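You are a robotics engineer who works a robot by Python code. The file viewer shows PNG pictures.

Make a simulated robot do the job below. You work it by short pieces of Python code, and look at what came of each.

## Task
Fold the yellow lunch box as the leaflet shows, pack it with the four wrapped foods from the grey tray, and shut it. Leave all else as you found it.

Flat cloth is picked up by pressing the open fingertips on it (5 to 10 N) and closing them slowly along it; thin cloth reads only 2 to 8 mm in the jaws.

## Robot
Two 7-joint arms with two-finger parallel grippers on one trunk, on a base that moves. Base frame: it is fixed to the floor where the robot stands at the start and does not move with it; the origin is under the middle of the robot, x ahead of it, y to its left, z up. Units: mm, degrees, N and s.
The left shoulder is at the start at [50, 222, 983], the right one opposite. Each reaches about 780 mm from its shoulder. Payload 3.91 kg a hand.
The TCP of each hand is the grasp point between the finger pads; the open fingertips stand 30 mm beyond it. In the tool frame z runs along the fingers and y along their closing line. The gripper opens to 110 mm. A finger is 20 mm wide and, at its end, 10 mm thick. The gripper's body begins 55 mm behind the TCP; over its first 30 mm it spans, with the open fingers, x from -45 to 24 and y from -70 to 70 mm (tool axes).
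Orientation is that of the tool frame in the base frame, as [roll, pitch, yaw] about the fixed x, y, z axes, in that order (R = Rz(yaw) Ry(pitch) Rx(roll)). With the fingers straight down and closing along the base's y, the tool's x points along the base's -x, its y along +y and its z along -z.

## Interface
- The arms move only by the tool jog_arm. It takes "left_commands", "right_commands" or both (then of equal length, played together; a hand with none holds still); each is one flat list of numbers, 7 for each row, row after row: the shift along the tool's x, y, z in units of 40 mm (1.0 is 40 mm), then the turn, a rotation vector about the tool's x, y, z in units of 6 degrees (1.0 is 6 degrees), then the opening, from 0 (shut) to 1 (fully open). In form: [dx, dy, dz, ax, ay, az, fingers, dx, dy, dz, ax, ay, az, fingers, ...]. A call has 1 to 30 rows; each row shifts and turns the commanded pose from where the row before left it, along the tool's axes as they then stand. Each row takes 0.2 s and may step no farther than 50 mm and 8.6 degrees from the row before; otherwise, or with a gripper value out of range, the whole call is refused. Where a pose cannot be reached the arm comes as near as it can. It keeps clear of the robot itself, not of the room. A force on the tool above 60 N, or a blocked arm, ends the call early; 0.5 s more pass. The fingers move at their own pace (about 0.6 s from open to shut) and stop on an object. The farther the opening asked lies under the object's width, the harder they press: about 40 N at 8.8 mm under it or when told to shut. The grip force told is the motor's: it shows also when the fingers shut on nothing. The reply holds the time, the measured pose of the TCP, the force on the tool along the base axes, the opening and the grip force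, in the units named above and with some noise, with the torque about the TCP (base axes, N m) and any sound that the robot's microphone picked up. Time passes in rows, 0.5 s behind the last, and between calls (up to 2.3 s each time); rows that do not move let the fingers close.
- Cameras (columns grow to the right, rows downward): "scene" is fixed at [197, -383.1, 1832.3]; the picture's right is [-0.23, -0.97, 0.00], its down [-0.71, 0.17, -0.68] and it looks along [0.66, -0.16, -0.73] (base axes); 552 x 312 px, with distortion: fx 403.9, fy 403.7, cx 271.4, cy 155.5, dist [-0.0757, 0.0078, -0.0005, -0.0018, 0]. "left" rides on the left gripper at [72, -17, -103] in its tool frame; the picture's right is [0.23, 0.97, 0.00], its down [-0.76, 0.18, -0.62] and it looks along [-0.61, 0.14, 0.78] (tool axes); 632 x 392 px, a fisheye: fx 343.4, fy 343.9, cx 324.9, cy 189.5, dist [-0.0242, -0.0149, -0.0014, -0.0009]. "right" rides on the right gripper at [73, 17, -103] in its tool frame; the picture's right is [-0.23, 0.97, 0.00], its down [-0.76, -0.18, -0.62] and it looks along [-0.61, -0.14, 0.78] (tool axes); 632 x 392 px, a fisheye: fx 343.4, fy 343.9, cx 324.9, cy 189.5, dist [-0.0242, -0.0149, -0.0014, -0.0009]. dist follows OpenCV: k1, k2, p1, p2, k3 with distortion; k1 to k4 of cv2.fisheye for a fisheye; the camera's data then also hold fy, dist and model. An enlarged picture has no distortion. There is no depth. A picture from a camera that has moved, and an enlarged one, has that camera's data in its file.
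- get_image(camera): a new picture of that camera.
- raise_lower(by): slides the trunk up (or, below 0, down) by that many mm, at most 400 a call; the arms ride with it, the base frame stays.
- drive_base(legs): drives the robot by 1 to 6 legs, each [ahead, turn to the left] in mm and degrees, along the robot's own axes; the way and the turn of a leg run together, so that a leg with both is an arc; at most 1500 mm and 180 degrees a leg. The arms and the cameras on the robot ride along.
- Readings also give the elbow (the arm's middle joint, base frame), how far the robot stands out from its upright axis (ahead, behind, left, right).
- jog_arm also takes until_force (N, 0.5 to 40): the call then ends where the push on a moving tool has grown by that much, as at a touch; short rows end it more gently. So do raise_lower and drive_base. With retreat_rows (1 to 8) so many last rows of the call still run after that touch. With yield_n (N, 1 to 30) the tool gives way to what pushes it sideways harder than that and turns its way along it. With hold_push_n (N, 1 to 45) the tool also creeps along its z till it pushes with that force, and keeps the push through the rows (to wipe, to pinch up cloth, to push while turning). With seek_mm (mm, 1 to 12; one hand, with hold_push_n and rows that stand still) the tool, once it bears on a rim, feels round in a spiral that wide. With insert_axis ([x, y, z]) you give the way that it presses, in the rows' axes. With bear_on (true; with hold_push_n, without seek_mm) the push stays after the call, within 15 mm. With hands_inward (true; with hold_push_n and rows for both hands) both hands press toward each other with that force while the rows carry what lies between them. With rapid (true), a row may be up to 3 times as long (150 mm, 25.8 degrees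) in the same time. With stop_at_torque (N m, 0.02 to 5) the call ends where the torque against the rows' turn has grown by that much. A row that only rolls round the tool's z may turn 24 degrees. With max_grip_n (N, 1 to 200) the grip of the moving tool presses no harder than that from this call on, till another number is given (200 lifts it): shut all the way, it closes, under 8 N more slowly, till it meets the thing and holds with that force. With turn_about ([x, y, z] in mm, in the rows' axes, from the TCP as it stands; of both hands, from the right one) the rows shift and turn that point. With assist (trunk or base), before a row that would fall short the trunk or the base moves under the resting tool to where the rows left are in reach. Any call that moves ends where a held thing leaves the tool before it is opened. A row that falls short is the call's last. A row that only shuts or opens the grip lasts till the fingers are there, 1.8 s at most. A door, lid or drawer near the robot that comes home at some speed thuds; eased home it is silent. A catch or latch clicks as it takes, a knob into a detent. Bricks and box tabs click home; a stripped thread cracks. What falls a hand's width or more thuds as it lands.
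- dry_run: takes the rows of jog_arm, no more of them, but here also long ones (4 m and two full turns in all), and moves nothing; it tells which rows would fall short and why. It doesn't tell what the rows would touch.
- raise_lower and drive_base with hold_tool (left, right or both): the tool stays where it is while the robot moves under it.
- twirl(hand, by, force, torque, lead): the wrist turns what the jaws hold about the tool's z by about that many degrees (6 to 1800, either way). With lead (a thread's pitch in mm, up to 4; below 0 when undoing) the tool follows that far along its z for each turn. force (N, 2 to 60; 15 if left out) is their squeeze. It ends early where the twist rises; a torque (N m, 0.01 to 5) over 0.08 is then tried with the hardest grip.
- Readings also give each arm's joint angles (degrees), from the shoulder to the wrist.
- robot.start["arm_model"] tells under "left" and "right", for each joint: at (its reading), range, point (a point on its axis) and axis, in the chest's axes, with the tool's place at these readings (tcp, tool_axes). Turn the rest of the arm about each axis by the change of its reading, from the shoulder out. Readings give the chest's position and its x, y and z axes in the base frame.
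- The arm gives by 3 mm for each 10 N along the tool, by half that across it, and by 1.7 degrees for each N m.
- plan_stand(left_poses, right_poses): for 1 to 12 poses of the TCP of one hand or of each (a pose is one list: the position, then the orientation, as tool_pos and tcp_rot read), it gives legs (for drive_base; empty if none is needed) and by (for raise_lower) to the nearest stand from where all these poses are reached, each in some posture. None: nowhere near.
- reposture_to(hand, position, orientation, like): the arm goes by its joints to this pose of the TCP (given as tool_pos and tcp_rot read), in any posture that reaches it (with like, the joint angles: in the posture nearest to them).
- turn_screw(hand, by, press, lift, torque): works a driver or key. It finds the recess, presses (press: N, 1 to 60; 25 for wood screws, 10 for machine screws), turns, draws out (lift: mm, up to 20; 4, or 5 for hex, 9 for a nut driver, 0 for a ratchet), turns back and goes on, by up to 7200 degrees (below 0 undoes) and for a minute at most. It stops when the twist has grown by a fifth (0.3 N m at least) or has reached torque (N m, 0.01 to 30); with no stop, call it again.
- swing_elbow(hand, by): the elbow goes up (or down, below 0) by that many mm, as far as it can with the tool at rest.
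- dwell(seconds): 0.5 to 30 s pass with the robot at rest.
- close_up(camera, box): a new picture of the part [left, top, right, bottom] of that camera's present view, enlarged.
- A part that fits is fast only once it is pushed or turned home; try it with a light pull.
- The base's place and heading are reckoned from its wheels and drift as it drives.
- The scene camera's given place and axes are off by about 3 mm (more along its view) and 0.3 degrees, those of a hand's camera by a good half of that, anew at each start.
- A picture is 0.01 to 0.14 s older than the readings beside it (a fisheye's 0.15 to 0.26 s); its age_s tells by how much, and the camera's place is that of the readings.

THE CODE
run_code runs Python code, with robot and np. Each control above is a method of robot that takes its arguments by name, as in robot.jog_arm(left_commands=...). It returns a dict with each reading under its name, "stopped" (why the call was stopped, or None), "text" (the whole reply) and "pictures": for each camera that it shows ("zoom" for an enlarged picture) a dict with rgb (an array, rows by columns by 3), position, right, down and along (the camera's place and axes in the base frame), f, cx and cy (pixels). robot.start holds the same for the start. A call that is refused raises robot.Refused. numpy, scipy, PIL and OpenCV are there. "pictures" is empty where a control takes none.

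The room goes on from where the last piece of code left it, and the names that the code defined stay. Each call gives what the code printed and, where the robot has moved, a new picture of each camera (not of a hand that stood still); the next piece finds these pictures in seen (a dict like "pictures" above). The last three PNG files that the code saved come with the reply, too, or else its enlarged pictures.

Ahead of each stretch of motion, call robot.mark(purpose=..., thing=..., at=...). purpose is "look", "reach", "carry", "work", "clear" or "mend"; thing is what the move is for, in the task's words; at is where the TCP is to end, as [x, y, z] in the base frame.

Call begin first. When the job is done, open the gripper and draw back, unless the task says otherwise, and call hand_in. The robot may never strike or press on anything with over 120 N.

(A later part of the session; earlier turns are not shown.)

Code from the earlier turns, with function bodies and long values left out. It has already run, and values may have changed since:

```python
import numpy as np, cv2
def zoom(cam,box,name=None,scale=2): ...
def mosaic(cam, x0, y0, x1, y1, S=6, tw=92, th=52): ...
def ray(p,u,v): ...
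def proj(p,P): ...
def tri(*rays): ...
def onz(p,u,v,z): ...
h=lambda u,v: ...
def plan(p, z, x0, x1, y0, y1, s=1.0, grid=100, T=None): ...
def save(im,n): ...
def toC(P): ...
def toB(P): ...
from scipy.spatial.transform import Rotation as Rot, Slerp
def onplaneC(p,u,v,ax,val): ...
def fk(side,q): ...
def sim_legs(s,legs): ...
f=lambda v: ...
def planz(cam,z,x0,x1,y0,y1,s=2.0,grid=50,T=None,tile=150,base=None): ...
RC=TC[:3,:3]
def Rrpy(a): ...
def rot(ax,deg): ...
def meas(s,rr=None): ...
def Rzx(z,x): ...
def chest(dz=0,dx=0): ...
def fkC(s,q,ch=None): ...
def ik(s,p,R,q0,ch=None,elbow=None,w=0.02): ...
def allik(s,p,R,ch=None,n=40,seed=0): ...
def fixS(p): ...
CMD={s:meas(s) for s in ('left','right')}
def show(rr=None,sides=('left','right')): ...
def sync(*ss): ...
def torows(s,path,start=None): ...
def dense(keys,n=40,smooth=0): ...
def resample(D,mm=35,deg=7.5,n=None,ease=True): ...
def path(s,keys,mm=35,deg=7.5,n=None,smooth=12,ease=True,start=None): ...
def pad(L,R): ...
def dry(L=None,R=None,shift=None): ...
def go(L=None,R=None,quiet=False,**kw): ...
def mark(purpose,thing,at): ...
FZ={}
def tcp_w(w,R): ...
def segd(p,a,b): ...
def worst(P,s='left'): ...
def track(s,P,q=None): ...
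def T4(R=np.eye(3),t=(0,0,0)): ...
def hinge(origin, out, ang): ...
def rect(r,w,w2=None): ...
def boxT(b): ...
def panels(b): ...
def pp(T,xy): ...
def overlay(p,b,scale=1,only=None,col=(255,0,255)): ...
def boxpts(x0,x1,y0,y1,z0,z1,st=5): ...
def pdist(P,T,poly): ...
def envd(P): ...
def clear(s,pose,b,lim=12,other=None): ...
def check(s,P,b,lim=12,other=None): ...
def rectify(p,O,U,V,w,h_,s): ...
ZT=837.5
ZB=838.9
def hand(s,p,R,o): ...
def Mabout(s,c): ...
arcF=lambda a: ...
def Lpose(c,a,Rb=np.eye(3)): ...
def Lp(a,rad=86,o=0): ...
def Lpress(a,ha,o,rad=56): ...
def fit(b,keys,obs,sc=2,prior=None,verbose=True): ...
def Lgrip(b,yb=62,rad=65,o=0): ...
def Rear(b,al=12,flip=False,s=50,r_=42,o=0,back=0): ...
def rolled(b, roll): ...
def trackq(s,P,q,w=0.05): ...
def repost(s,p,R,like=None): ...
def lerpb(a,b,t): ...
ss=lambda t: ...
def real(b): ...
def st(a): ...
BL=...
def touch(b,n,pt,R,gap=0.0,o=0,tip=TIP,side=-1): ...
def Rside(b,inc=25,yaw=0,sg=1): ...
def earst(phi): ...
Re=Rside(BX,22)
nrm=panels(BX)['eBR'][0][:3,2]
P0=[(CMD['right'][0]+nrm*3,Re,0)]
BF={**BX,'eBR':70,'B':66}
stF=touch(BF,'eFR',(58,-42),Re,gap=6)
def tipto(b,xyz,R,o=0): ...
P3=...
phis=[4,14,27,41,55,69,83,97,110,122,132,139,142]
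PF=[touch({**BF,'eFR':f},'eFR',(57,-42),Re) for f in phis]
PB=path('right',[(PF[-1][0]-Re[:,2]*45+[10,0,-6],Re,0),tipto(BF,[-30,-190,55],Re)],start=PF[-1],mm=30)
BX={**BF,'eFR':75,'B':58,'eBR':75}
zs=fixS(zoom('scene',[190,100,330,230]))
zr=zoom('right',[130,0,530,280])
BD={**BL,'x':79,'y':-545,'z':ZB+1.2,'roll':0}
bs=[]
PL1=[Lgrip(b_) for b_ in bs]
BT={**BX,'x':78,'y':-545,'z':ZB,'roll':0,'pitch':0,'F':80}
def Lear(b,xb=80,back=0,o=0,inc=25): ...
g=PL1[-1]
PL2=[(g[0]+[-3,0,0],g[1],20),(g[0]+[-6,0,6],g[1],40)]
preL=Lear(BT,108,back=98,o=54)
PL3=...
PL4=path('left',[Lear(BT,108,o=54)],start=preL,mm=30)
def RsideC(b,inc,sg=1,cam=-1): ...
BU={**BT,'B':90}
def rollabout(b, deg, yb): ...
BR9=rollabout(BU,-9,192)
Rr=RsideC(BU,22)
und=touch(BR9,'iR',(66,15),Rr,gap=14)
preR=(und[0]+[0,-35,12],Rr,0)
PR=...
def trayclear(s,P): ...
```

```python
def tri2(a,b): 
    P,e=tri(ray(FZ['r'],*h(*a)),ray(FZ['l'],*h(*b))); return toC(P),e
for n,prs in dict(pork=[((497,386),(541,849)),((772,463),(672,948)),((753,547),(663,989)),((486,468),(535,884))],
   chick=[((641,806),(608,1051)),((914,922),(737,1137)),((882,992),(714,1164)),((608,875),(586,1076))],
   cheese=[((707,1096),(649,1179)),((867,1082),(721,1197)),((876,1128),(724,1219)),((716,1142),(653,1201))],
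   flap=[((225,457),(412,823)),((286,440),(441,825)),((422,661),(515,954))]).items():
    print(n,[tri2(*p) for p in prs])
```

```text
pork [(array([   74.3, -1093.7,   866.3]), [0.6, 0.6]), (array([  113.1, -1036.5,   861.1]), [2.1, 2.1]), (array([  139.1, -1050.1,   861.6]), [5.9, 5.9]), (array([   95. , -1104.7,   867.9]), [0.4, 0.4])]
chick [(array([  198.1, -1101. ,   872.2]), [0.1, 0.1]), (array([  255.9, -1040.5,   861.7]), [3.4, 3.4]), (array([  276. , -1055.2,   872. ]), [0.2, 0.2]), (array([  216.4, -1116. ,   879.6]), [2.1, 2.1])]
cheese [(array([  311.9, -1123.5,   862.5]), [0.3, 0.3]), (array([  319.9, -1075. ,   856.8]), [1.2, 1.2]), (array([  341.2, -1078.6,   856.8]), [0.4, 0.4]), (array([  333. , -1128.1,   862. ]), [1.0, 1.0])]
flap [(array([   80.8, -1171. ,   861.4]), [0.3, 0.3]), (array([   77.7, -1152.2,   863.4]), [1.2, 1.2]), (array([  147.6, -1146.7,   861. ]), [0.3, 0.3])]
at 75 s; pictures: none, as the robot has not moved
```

```python
BD['y']=-538; BT['y']=-538; BU={**BT,'B':90}; BR9=rollabout(BU,-9,192)
bs=[lerpb(BL,BD,ss(t)) for t in np.linspace(0,1,7)[1:]]
PL1=[Lgrip(b_) for b_ in bs]; g=PL1[-1]
PL2=[(g[0]+[-3,0,0],g[1],20),(g[0]+[-6,0,6],g[1],40)]
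preL=Lear(BT,108,back=98,o=54)
k1=(g[0]+[-6,8,64],g[1]@rot('z',-8),44)
k2=(g[0]+[85,120,70],rot('x',-35)@Rzx([0,0,-1],[-1,0,0]),50)
PL3=path('left',[k1,k2,preL],start=PL2[-1],mm=38,deg=8.3)
PL4=path('left',[Lear(BT,108,o=54)],start=preL,mm=30)
check('left',PL3+PL4,BT,10)
und=touch(BR9,'iR',(66,15),Rr,gap=14); preR=(und[0]+[0,-32,14],Rr,0)
PR=path('right',[(CMD['right'][0]+[10,-115,10],CMD['right'][1]@rot('z',-50),0),(preR[0]+[0,-5,45],Rr@rot('z',60),0),preR],mm=30,deg=8.2)
print(len(PL3),len(PR),np.round([p[1][:,0] for p in PL3[::4]],1).tolist())
def trayclear(s,P):
    m=[1e9,1e9]
    for ps in P:
        H=np.vstack(list(hand(s,*ps).values()))
        for j,y in enumerate((-975,-1015)):
            k=H[:,1]<y
            if k.any(): m[j]=min(m[j],H[k,2].min()-ZT)
    return m
print(trayclear('right',PR+[und]))
t=dry(L=PL1+PL2+PL3,R=PR)
if t.startswith('every'):
    mark('carry','yellow lunch box',PL1[-1][0]); go(L=PL1+PL2,R=PR[:8])
    mark('reach','back wall of the yellow lunch box',preL[0]); go(L=PL3,R=PR[8:])
    BX=dict(BT)
    zs=fixS(zoom('scene',[190,100,350,240])); save(overlay(zs,BX,2),'p3.png')
    zl=zoom('left',[130,0,530,280]); save(overlay(zl,BX,2),'p1.png')
    zr=zoom('right',[130,0,530,280]); save(overlay(zr,BX,2),'p2.png')
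```

```text
28 [ 186. -396.  885.] body/eBL:6
24 24 [[-0.0, 1.0, -0.0], [-0.5, 0.8, -0.1], [-0.9, 0.4, -0.1], [-1.0, -0.0, 0.1], [-0.8, -0.4, 0.5], [-0.3, -0.5, 0.8]]
[np.float64(41.953378966831224), np.float64(90.96077047592917)]
dry: left hand would fall short: row 30 (row 30: joint 4 at its end (1 is at the shoulder); short by 7.0 mm and 5.0 degrees; no clear posture reaches the last pose from here; it does with the base 100.0 mm ahead and 0.0 to the left; it does with the tool turned by [-12.0, -3.0, 27.0] degrees about the base axes; with assist the robot looks for a place from which the rows are in reach)
at 75 s; pictures: scene
```

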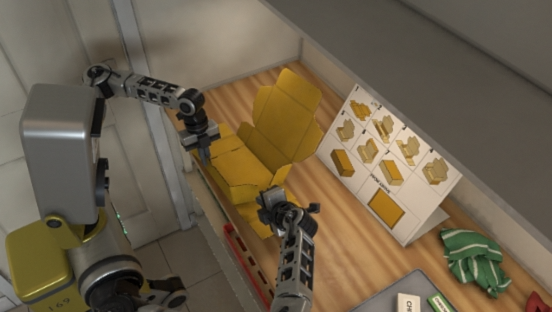

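```python
p_=Lear(BT,106,back=92,o=56); Ry=rot('z',10)@p_[1]; preL=(p_[0]+30*p_[1][:,2]-30*Ry[:,2],Ry,56)
PL3=path('left',[k1,k2,preL],start=PL2[-1],mm=38,deg=8.3)
PL4=path('left',[Lear(BT,108,o=54)],start=preL,mm=30)
check('left',PL3+PL4,BT,10)
t=dry(L=PL1+PL2+PL3+PL4,R=PR)
if t.startswith('every'):
    mark('carry','yellow lunch box',PL1[-1][0]); go(L=PL1+PL2,R=PR[:8])
    mark('reach','back wall of the yellow lunch box',preL[0]); go(L=PL3,R=PR[8:])
    BX=dict(BT)
    zs=fixS(zoom('scene',[190,100,350,240])); save(overlay(zs,BX,2),'p3.png')
    zl=zoom('left',[130,0,530,280]); save(overlay(zl,BX,2),'p1.png')
    zr=zoom('right',[130,0,530,280]); save(overlay(zr,BX,2),'p2.png')
```

```text
28 [ 186. -396.  885.] body/eBL:6
dry: every row is in reach
t 77.3 stopped None
L p [  -6.5 -474.4  910. ] err [ 0.5  1.6 -1.1] [ 0.  -0.2  0.4] F [-0.8 -0.1 -0.1] T [0.0, 0.01, 0.01] open 39.7 0.0 
   q [111, 41, -108, 117, 102, -80, -19] elbow [-121. -214. 1149.]
R p [  75.4 -804.3  986.4] err [-0.7 -0.6 -1.3] [ 0.2 -0.   0.1] F [0.3 0.  0. ] T [0.0, 0.0, 0.02] open 0.1 31.4 
   q [97, 65, -97, 97, -32, 62, -40] elbow [ -177. -1107.  1084.]
  > left joints allow a turn about the tool's z of: [150.0, -200.0]
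  > right joints allow a turn about the tool's z of: [230.0, -140.0]
t 83.0 stopped None
L p [ 177.9 -311.5  922.9] err [-1.4  1.4 -0.6] [-0.   0.1  0.4] F [-0.3 -0.8  0.1] T [0.04, -0.0, 0.04] open 56.4 0.1 
   q [76, 48, -73, 45, 144, -85, 90] elbow [-135. -190. 1020.]
R p [  93.9 -867.1  912.1] err [ 0.9 -0.7  1.4] [-0.  0. -0.] F [ 1.3 -0.2 -0.7] T [0.01, -0.01, 0.01] open 0.1 31.5 
   q [51, 61, -49, 81, -42, 78, -172] elbow [ -192. -1097.   977.]
  > left joints allow a turn about the tool's z of: [270.0, -90.0]
  > right joints allow a turn about the tool's z of: [360.0, 0.0]
at 83 s; pictures: scene, right, left, p3.png, p1.png, p2.png
```

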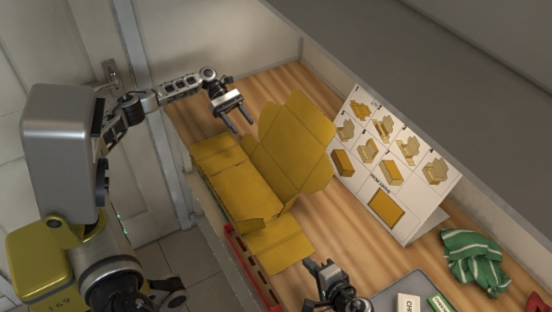

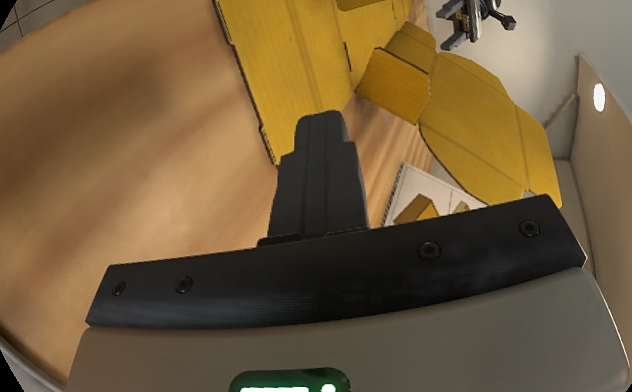

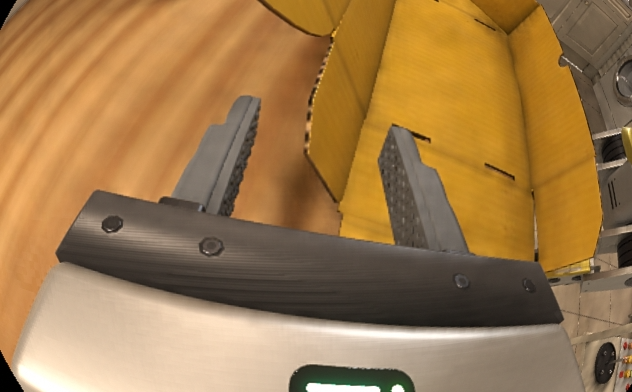

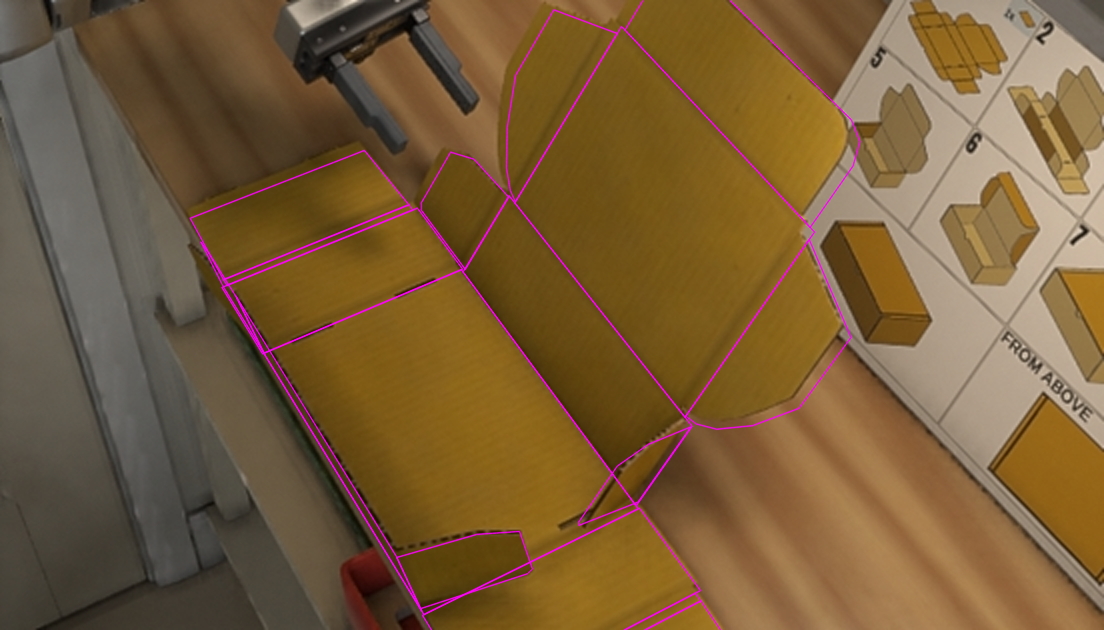

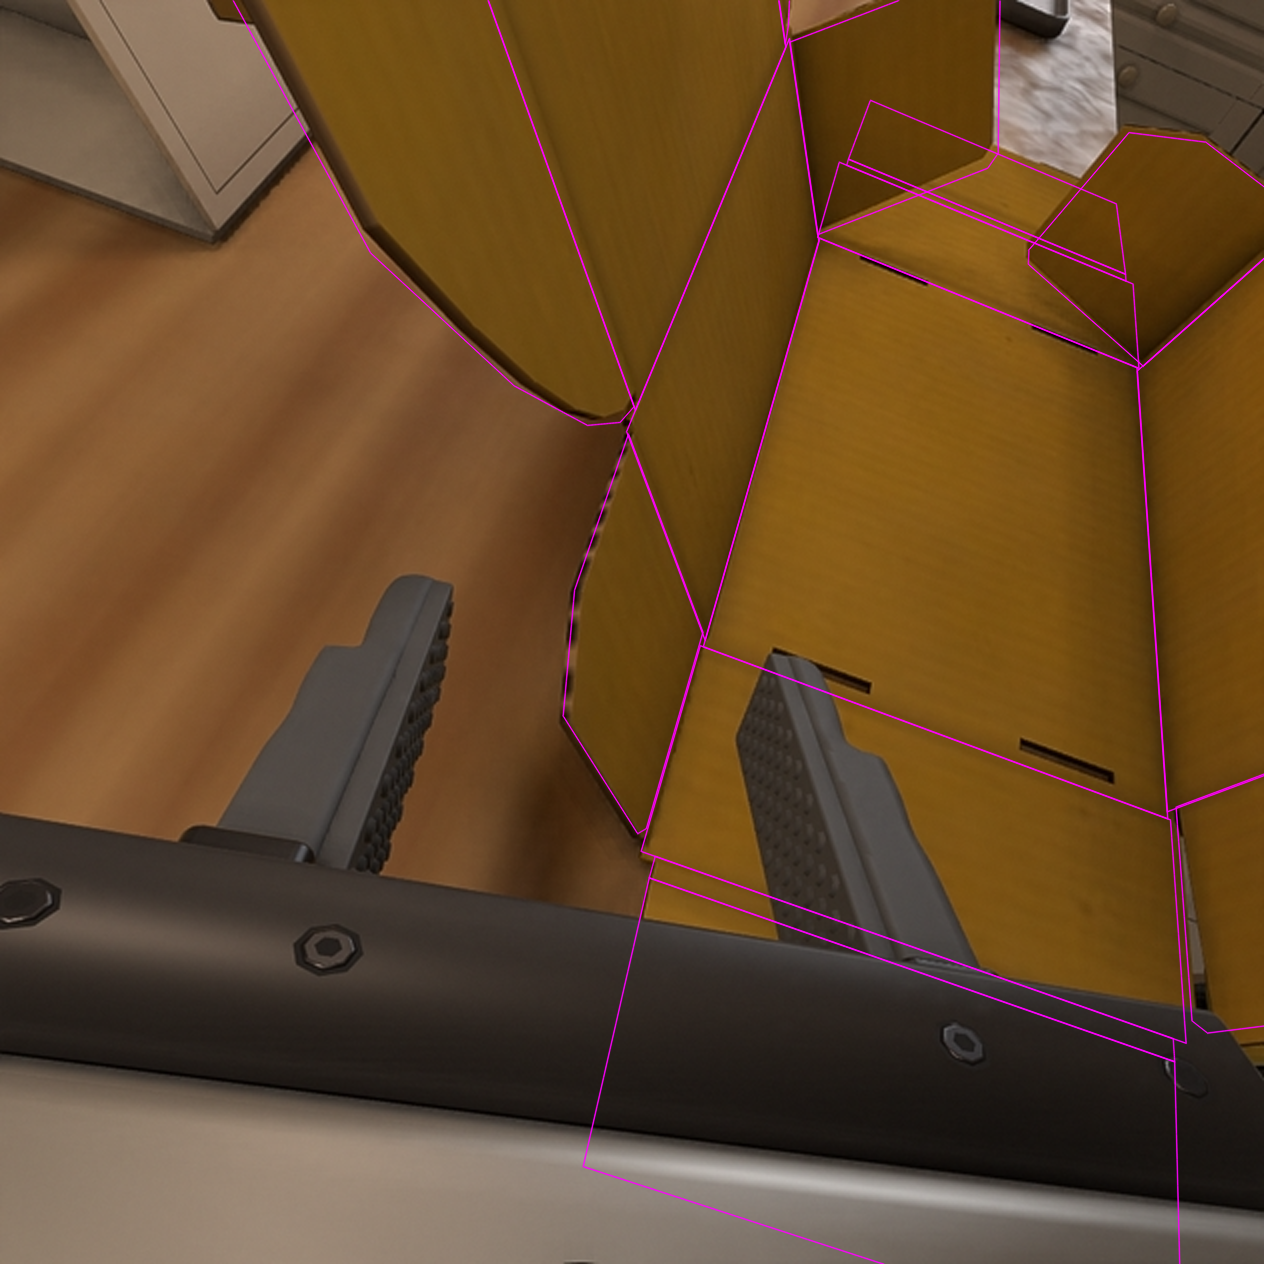

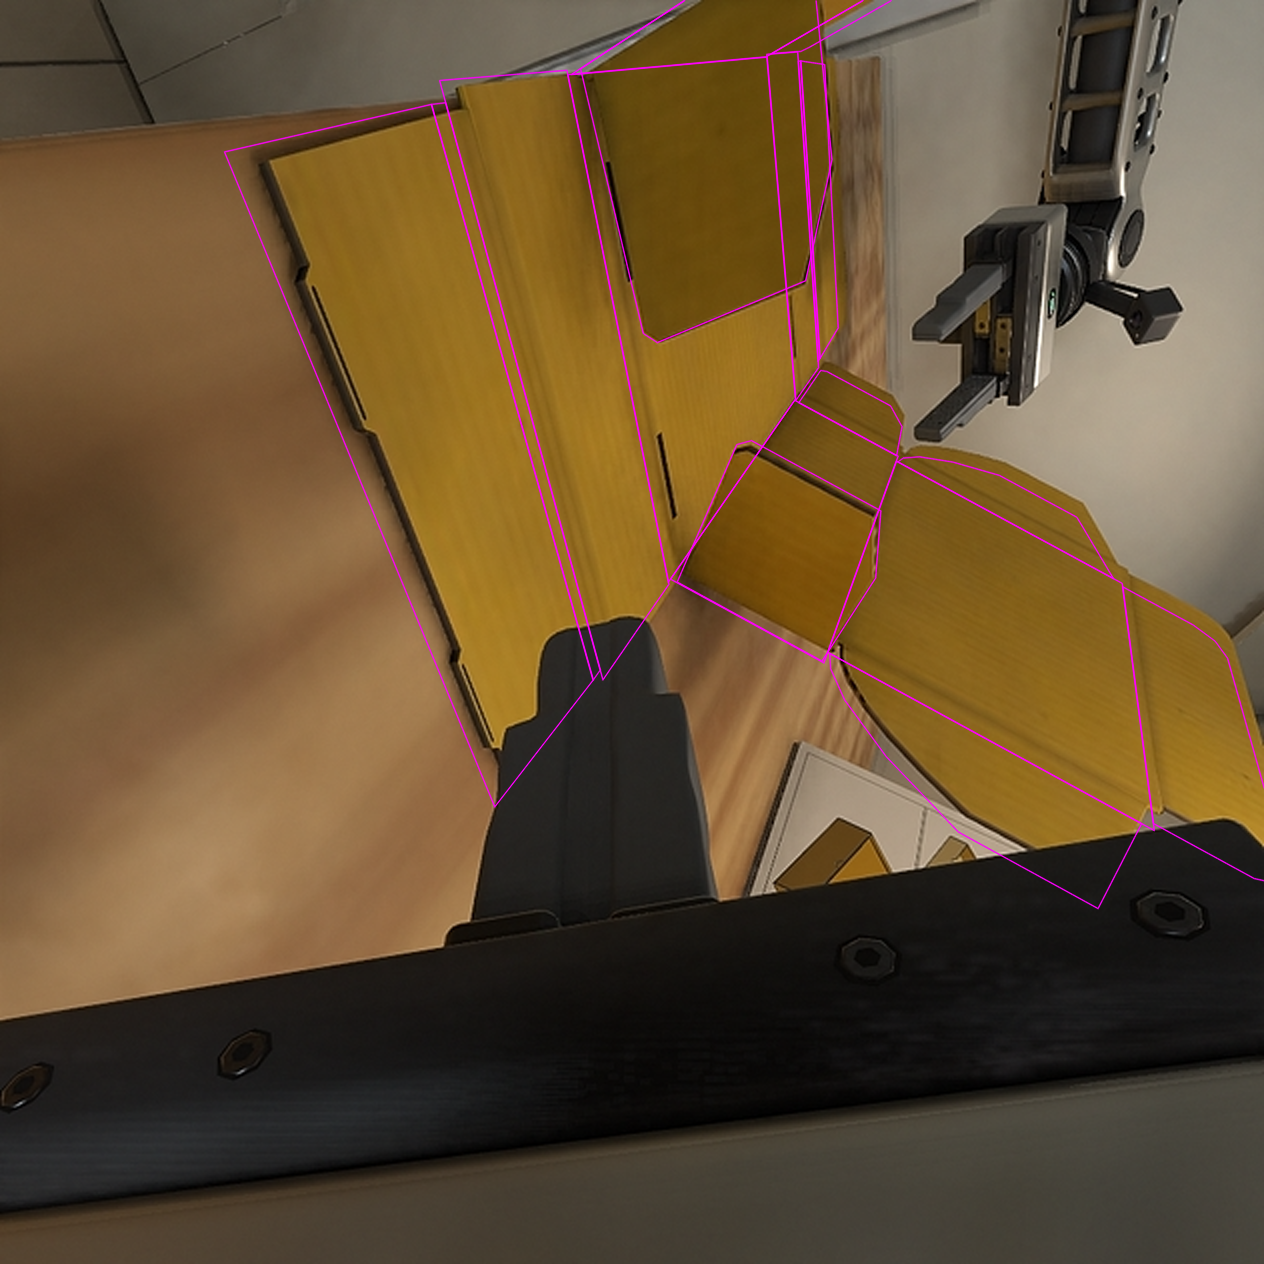

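```python
PC=[]
for Bq,gp in ((57,2.5),(63,1.5),(70,1),(77,0.8),(84,0.5),(89,0)):
    a=np.radians(Bq); f=80+24/np.tan(a)-1.4/np.sin(a)-gp; r_=80+68.3*np.cos(a)+1.4+gp
    PC.append(Lear(BT,(f+r_)/2,o=r_-f))
PC+=[Lear(BT,80,o=0)]*2
print([(round(p[0][0],1),round(p[2],1)) for p in PC])
PL4=path('left',[Lear(BT,106,o=48,back=1)],mm=28)
t=dry(L=PL4+PC)
mark('reach','back wall of the yellow lunch box',PL4[-1][0]); 
mark('work','back wall of the yellow lunch box',PC[-1][0]); go(L=PL4+PC)
BX=dict(BU)
zs=fixS(zoom('scene',[190,100,350,240])); save(overlay(zs,BX,2),'p3.png')
zl=zoom('left',[200,0,600,280]); save(overlay(zl,BX,2),'p1.png')
zr=zoom('right',[130,0,530,280]); save(overlay(zr,BX,2),'p2.png')
```

```text
[(np.float64(184.3), np.float64(29.7)), (np.float64(179.5), np.float64(24.8)), (np.float64(174.0), np.float64(19.5)), (np.float64(168.4), np.float64(14.3)), (np.float64(162.8), np.float64(8.4)), (np.float64(158.8), np.float64(3.6)), (np.float64(158.0), 0), (np.float64(158.0), 0)]
dry: every row is in reach
t 86.1 stopped None
L p [ 155.8 -394.6  883.1] err [-2.2  1.2 -1.5] [-0.   0.2  0.4] F [-0.4 -0.6  0.6] T [-0.0, 0.03, 0.05] open 2.5 39.6 
   q [70, 44, -72, 55, 141, -81, 89] elbow [-131. -205.  992.]
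R p [  94.  -867.1  912.1] err [ 1.  -0.7  1.4] [-0.  0. -0.] F [ 0.7 -0.4  0.7] T [-0.01, 0.0, 0.05] open 0.1 31.0 
   q [51, 61, -49, 81, -42, 78, -172] elbow [ -192. -1097.   977.]
  > left joints allow a turn about the tool's z of: [270.0, -90.0]
at 86 s; pictures: scene, left, p3.png, p1.png, p2.png
```

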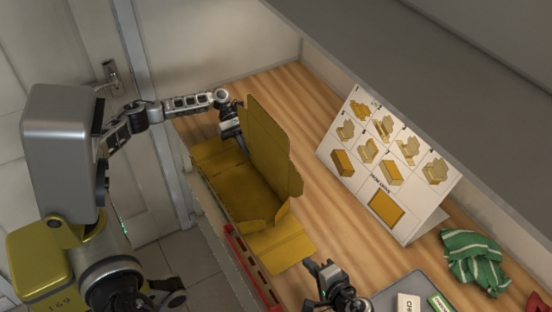

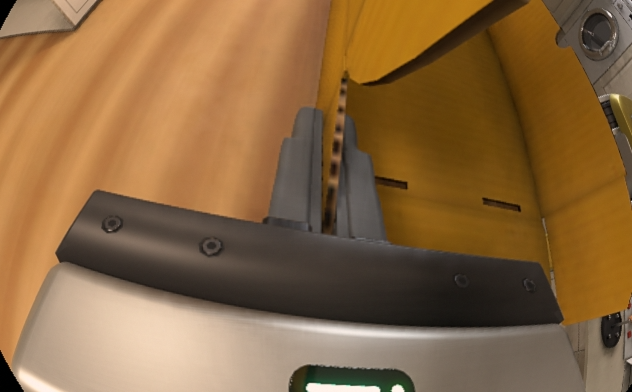

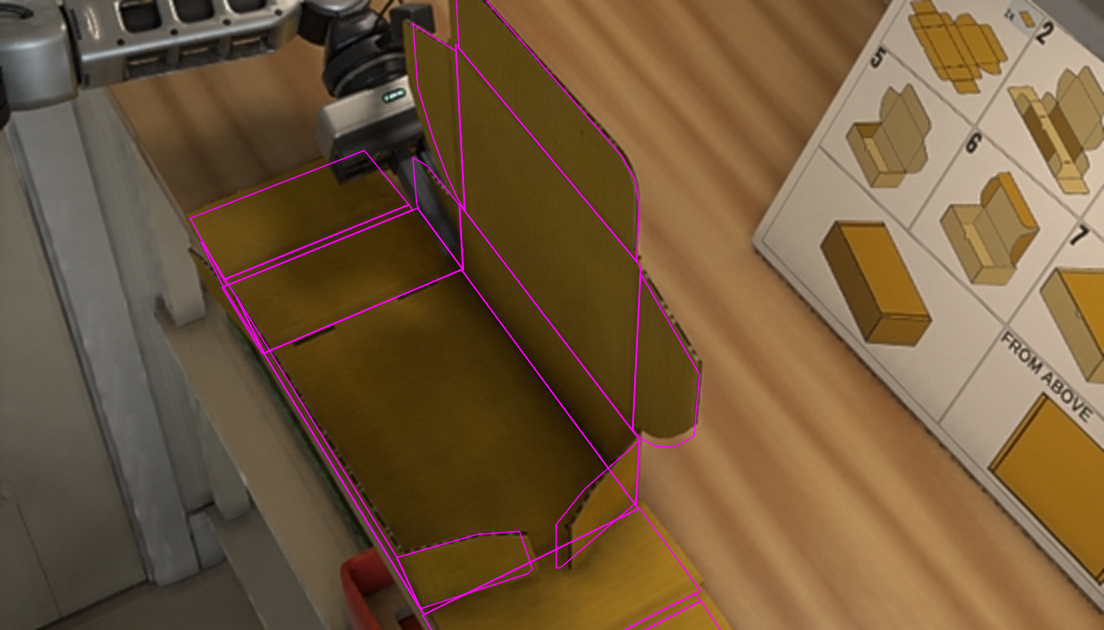

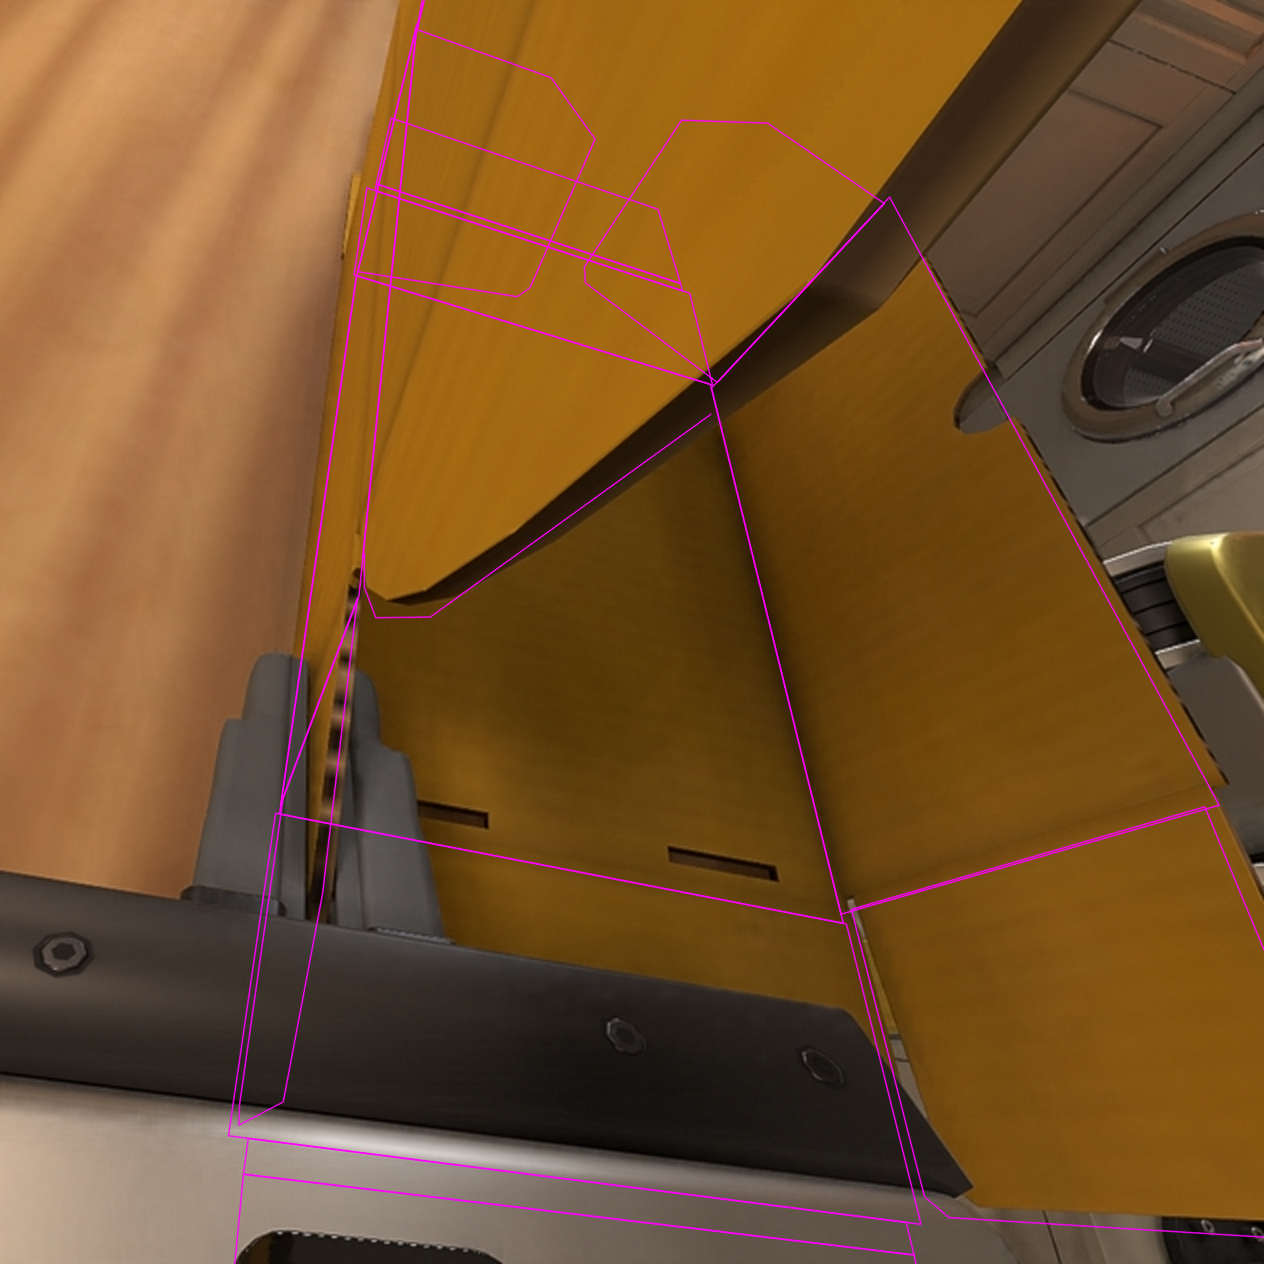

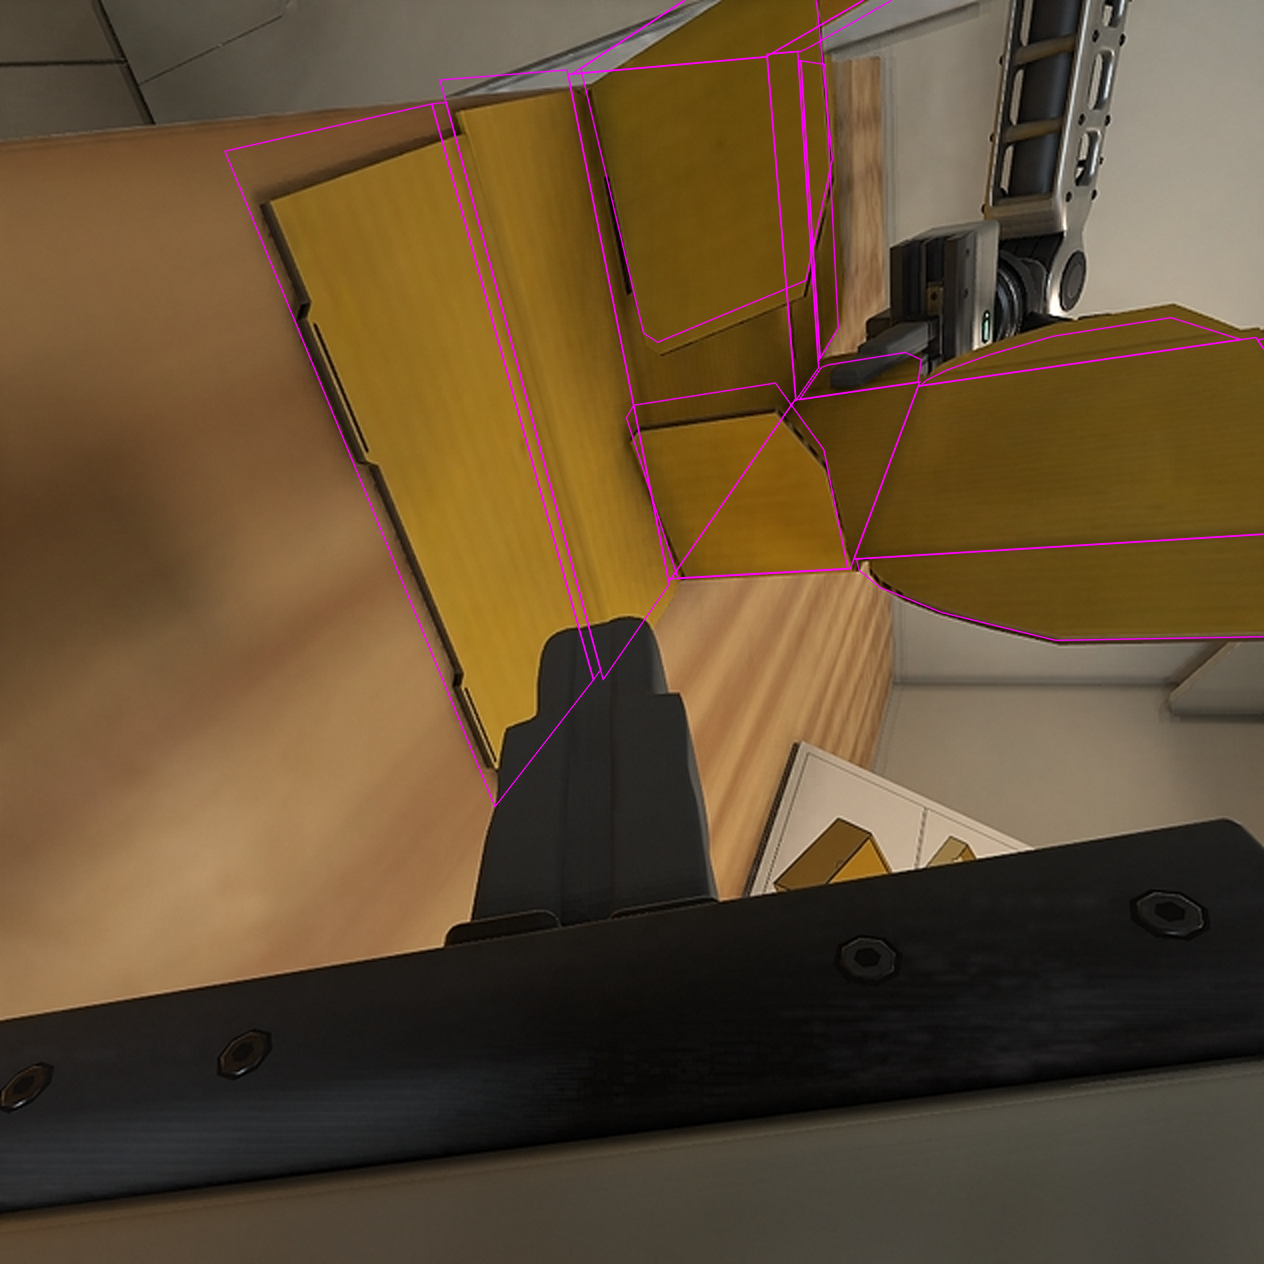

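```python
obs=[(zr,(272,203),'iR',(71.5,-74),1.4),(zr,(455,110),'sR',(73.5,-81),1.4),(zr,(497,768),'iR',(71.5,74),1.4),(zr,(630,292),'base',(-25,-117),1.4),(zr,(662,352),'eFR',(75,-7),-1.4),(zr,(805,296),'eFR',(75,-56),-1.4),
(zr,(775,413),'eBR',(75,56),-1.4),(zr,(823,466),'eBR',(50,68.3),-1.4),(zr,(640,430),'eBR',(75,7),-1.4),(zr,(868,562),'lid',(0,-113),0),(zr,(1058,640),'dR',(64.5,68),0),(zr,(680,578),'base',(80,-122),0),
(zl,(668,860),'base',(-25,119.2),1.4),(zl,(778,880),'base',(-58.5,119.2),1.4),(zl,(489,828),'base',(25,119.2),1.4),(zl,(1228,783),'F',(73.3,-121.5),0),(zl,(357,572),'B',(72.5,121.5),0),(zl,(851,900),'base',(-80,121.5),0),
(zs,(398,552),'F',(73.3,121.5)),(zs,(701,362),'dR',(64.5,126)),(zs,(640,256),'lid',(155.5,-113))]
b=fit(BX,['x','y','z','yaw','roll','pitch','B','F','lid','eBR','eFR','sR','rR'],obs)
save(overlay(zr,b,2),'p2.png')
```

```text
{'x': 80.9, 'y': -535.5, 'z': 843.4, 'yaw': 0.1, 'roll': 0.4, 'pitch': 0.1, 'B': 91.0, 'F': 81.1, 'lid': -1.0, 'eBR': 67.8, 'eFR': 71.7, 'sR': -4.4, 'rR': 6.1} rms 2.09 max 9.6
at 86 s; pictures: p2.png
```

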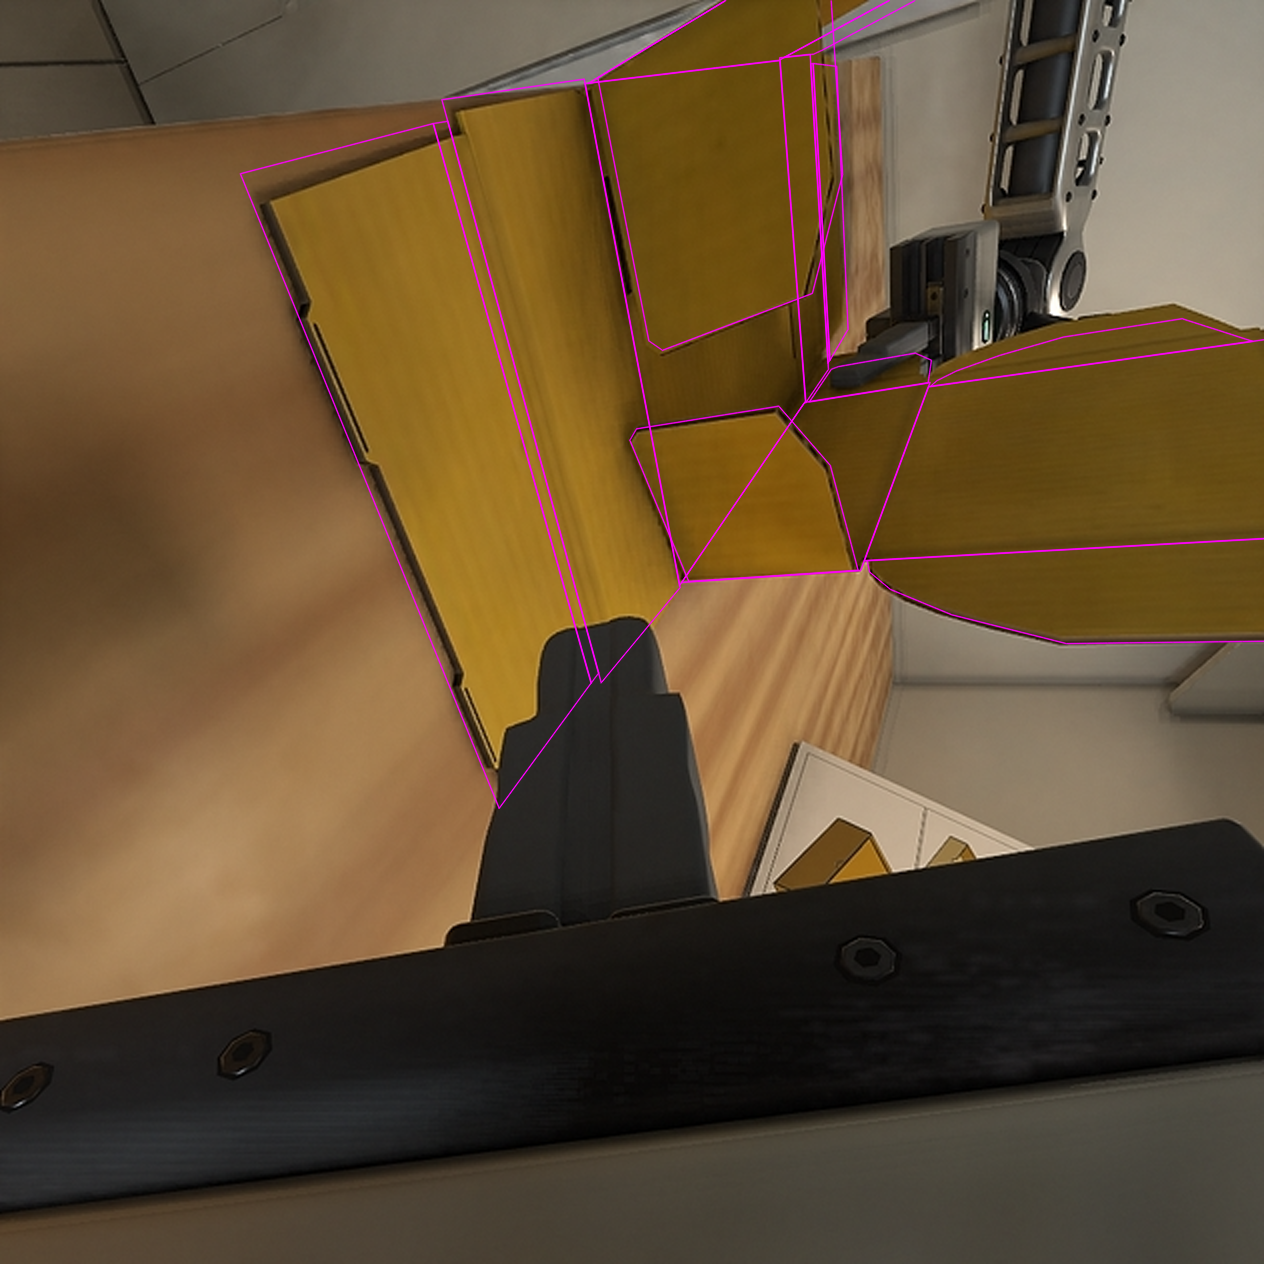

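```python
def resid(b,obs,sc=2):
    PN=panels(b)
    for ob in obs:
        p,uv,n,ft=ob[:4]; dz=ob[4] if len(ob)>4 else 0; s_=p.get('sc',sc); o,d=ray(p,(uv[0]+.5)/s_-.5,(uv[1]+.5)/s_-.5); o=toC(o); d=d@RC
        T=PN[n][0]; V=pp(T,ft)+T[:3,2]*dz
        if len(V)==1: e=(o+d*((V[0]-o)@d))-V[0]; print(uv,n,ft,e)
resid(b,obs)
b1=fit(BX,['x','y','z','yaw','roll','B','F','eBR','eFR','sR'],obs[:12]); resid(b1,obs[:12])
b2=fit(BX,['x','y','z','yaw','F'],obs[12:18]); resid(b2,obs[12:18])
```

```text
(272, 203) iR (71.5, -74) [5.1 1.6 1.6]
(455, 110) sR (73.5, -81) [2.6 0.8 1. ]
(497, 768) iR (71.5, 74) [-9.6  6.3 -1.9]
(630, 292) base (-25, -117) [-0.  -0.8 -1.9]
(662, 352) eFR (75, -7) [0.8 0.  0.4]
(805, 296) eFR (75, -56) [ 0.6 -0.4 -1.6]
(775, 413) eBR (75, 56) [ 1.  -0.5 -0.8]
(823, 466) eBR (50, 68.3) [-0.9 -0.1 -2. ]
(640, 430) eBR (75, 7) [-0.   0.7  1.6]
(868, 562) lid (0, -113) [ 0.7 -0.1  1.5]
(1058, 640) dR (64.5, 68) [-0.8  0.6 -2.1]
(680, 578) base (80, -122) [-1.7  0.7 -0.3]
(668, 860) base (-25, 119.2) [ 0.7 -1.9  0.5]
(778, 880) base (-58.5, 119.2) [ 1.3 -2.7  0.2]
(489, 828) base (25, 119.2) [ 0.3 -1.   0.4]
(1228, 783) F (73.3, -121.5) [ 1.5 -2.6 -0.8]
(357, 572) B (72.5, 121.5) [ 0.1 -0.6  0.6]
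(851, 900) base (-80, 121.5) [ 0.5 -3.4  1.4]
(398, 552) F (73.3, 121.5) [-2.8 -1.3 -1.5]
(701, 362) dR (64.5, 126) [1.1 2.4 2.1]
(640, 256) lid (155.5, -113) [-0.6  2.2  1.4]
{'x': 84.2, 'y': -522.4, 'z': 840.2, 'yaw': -0.3, 'roll': 1.0, 'B': 89.6, 'F': 81.3, 'eBR': 67.1, 'eFR': 72.6, 'sR': -3.0} rms 1.51 max 3.9
(272, 203) iR (71.5, -74) [2.7 1.  1. ]
(455, 110) sR (73.5, -81) [-0.5 -1.2 -2. ]
(497, 768) iR (71.5, 74) [-3.5  3.1  0.2]
(630, 292) base (-25, -117) [-1.1 -1.1 -2.9]
(662, 352) eFR (75, -7) [ 0.5 -0.1 -0.2]
(805, 296) eFR (75, -56) [-0.2  0.1  0.1]
(775, 413) eBR (75, 56) [ 0.1 -0.3 -1. ]
(823, 466) eBR (50, 68.3) [-1.2  0.2 -1.1]
(640, 430) eBR (75, 7) [ 0.  -0.2 -0.4]
(868, 562) lid (0, -113) [ 1.8 -0.2  3.8]
(1058, 640) dR (64.5, 68) [ 0.7 -0.6  3.2]
(680, 578) base (80, -122) [ 0.9 -0.7 -0.7]
{'x': 81.6, 'y': -538.4, 'z': 843.3, 'yaw': 0.8, 'F': 81.9} rms 0.4 max 1.0
(668, 860) base (-25, 119.2) [ 0.1  0.2 -0.2]
(778, 880) base (-58.5, 119.2) [ 0.4 -0.1 -0.4]
(489, 828) base (25, 119.2) [ 0.3  0.5 -0.4]
(1228, 783) F (73.3, -121.5) [ 0.   0.2 -0.3]
(357, 572) B (72.5, 121.5) [-0.4 -0.4  0.5]
(851, 900) base (-80, 121.5) [-0.5 -0.5  0.9]
at 86 s; pictures: none, as the robot has not moved
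```

```python
BX={**BX,'x':81.3,'y':-537.3,'z':843,'yaw':0.4,'B':90.5,'F':81,'eBR':67,'eFR':72,'sR':0,'rR':0}
def Tp(p): return T4(p[1],p[0])
GL=np.linalg.inv(panels(BX)['B'][0])@Tp(CMD['left'])
def Lhold(b): T=panels(b)['B'][0]@GL; return (T[:3,3].copy(),T[:3,:3].copy(),0)
BV={**BX,'x':64,'y':-545,'z':ZB+0.6,'yaw':0,'B':70}
def stR(sg,rho):
    b_=rollabout(BV,-9*float(1-ss(np.clip(sg/42,0,1))),192)
    b_.update(sR=sg,rR=rho,B=float(np.interp(sg,[45,82],[70,90])))
    b_['eBR']=float(np.interp(sg,[40,90],[67,90])); b_['eFR']=float(np.interp(sg,[40,90],[72,90])); return b_
FT=np.array([[x,y,z] for x in (-10,10) for y,z in ((0,30),(7,30),(10,26))],float)
def inner(b,a,inc,o,xb=15,sg=1):
    n='iR' if sg==1 else 'iL'; R=RsideC(b,inc,sg)
    return touch(b,n,(a,xb*sg),R,o=o,tip=(FT+[0,o/2,0])*[1,sg,1])
def oneed(b,a,inc,gap,sg=1):
    p,R,_=inner(b,a,inc,0,sg=sg); y1=((p+30*R[:,2]-boxT(b)[:3,3])@boxT(b)[:3,:3])[1]*sg
    return (y1+125.6+gap)/np.sin(np.radians(inc))
tab1=[(0,0),(5,0),(13,1),(22,2),(31,3),(40,4),(49,4),(58,5),(66,5),(74,6),(81,7),(86,9),(89,13)]
S1=[stR(*t_) for t_ in tab1]
R1=[inner(b_,52,22,0) for b_ in S1]
tab2=[(22,25,52,12),(32,31,53,28),(42,38,54,44),(52,45,54,58),(62,52,53,None),(72,59,52,None),(82,66,50,None),(92,72,48,None)]
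S2=[stR(90,t_[0]) for t_ in tab2]
R2=[inner(b_,a,inc,o if o is not None else oneed(b_,a,inc,2)) for b_,(rho,inc,a,o) in zip(S2,tab2)]
print([round(p[2]) for p in R2])
und=touch(S1[0],'iR',(56,15),Rr,gap=16); preR=(und[0]-Rr[:,2]*0+[0,-30,4],Rr,0)
bs=[lerpb(BX,S1[0],ss(t)) for t in np.linspace(0,1,7)[1:]]; PL=[Lhold(b_) for b_ in bs]
PR0=path('right',[preR],n=6)
check('right',[preR,und]+R1+R2,[S1[0]]*2+S1+S2,5,[Lhold(b_) for b_ in [S1[0]]*2+S1+S2]); print(trayclear('right',[preR,und]))
print([c for c in clear('left',PL[-1],bs[-1],10)])
dry(L=PL+[PL[-1]]*1+[Lhold(b_) for b_ in S1+S2],R=PR0+[und]+R1+R2)
```

```text
[12, 28, 44, 58, 61, 59, 56, 53]
2 [  79. -827.  909.] f+/iR:0
3 [  79. -825.  918.] f+/iR:0
4 [  79. -823.  924.] f+/iR:1
5 [  79. -818.  924.] f+/iR:1
6 [  79. -811.  923.] f+/iR:0
7 [  79. -800.  931.] f+/iR:0
8 [  79. -785.  946.] f+/iR:1
9 [  79. -767.  959.] f+/iR:1
10 [  79. -750.  967.] f+/iR:1
11 [  79. -732.  973.] f+/iR:0
12 [  79. -715.  976.] f+/iR:0 f-/iR:4
13 [  79. -701.  977.] f+/iR:1 f-/iR:3
14 [  79. -691.  977.] f+/iR:1 f-/iR:3
15 [  79. -682.  970.] f+/iR:1 f-/iR:2
16 [  79. -676.  964.] f+/iR:1 f-/iR:1
17 [  79. -673.  957.] f+/iR:1 f-/sR:1 f-/tR:0 f-/iR:1
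18 [  79. -671.  950.] f+/iR:1 f-/sR:1 f-/tR:4
19 [  79. -667.  947.] f+/iR:1 f-/sR:3
20 [  79. -663.  944.] f+/iR:1 f-/sR:3
21 [  79. -659.  941.] f+/iR:1 f-/sR:3
22 [  79. -656.  938.] f+/iR:1 f-/sR:3
[np.float64(31.713589850529388), np.float64(81.93739080277578)]
['f+/B:2', 'f+/eBL:1', 'f-/B:1', 'f-/eBL:1', 'body/eBL:2', 'body/table:-2', 'cam/dL:9']
dry: every row is in reach
at 86 s; pictures: scene
```

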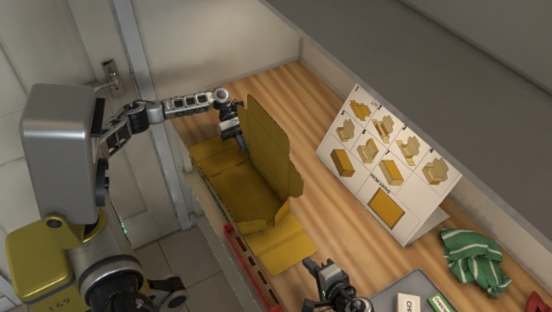

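```python
def stR(sg,rho):
    ro=9*float(1-ss(np.clip(sg/42,0,1))); w=float(1-np.clip((sg-45)/37,0,1))
    b_={**BV,'roll':-ro,'pitch':-5.5*w,'sR':sg,'rR':rho,'B':90-18.5*w}
    b_['z']=ZB+0.6+6.5*w+124*np.sin(np.radians(ro)); b_['y']=BV['y']+124*(1-np.cos(np.radians(ro)))
    b_['eBR']=float(np.interp(sg,[40,90],[67,90])); b_['eFR']=float(np.interp(sg,[40,90],[72,90])); return b_
S1=[stR(*t_) for t_ in tab1]; R1=[inner(b_,52,22,0) for b_ in S1]
und=touch(S1[0],'iR',(56,15),Rr,gap=12); preR=(und[0]+[0,-32,10],Rr,0)
bs=[lerpb(BX,S1[0],ss(t)) for t in np.linspace(0,1,7)[1:]]; PL=[Lhold(b_) for b_ in bs]
PR0=path('right',[preR],n=6)
print([clear('left',Lhold(b_),None,20) for b_ in (S1[0],S1[3],S1[6])],[clear('right',p,None,20) for p in (preR,und,R1[0])],trayclear('right',[preR,und]))
t=dry(L=PL+[PL[-1]]*1+[Lhold(b_) for b_ in S1+S2],R=PR0+[und]+R1+R2)
mark('reach','right side wall of the yellow lunch box',preR[0]); go(L=PL,R=PR0)
BX=S1[0]
zs=fixS(zoom('scene',[190,100,350,280])); save(overlay(zs,BX,2),'p3.png')
zl=zoom('left',[200,0,600,280]); save(overlay(zl,BX,2),'p1.png')
zr=zoom('right',[130,0,530,280]); save(overlay(zr,BX,2),'p2.png')
```

```text
[['body/table:10'], ['body/table:17'], []] [[], ['body/table:12'], []] [np.float64(38.00387055459328), np.float64(88.22767150683967)]
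dry: every row is in reach
t 87.7 stopped None
L p [ 151.6 -396.8  890.7] err [-1.6  1.2 -0.9] [ 0.1 -0.2  0.1] F [ 0.6  0.6 -0.8] T [0.16, -0.02, -0.03] open 2.5 40.0 
   q [68, 37, -66, 42, 145, -94, 96] elbow [-112. -232.  979.]
R p [  76.7 -863.5  905.7] err [-0.7  0.7  1.6] [-0.  -0.1 -0. ] F [0.2 0.3 0.2] T [-0.01, 0.02, 0.04] open 0.1 30.8 
   q [46, 64, -47, 86, -41, 75, -172] elbow [ -203. -1104.   977.]
  > left joints allow a turn about the tool's z of: [270.0, -80.0]
  > right joints allow a turn about the tool's z of: [360.0, 0.0]
at 88 s; pictures: scene, right, left, p3.png, p1.png, p2.png
```

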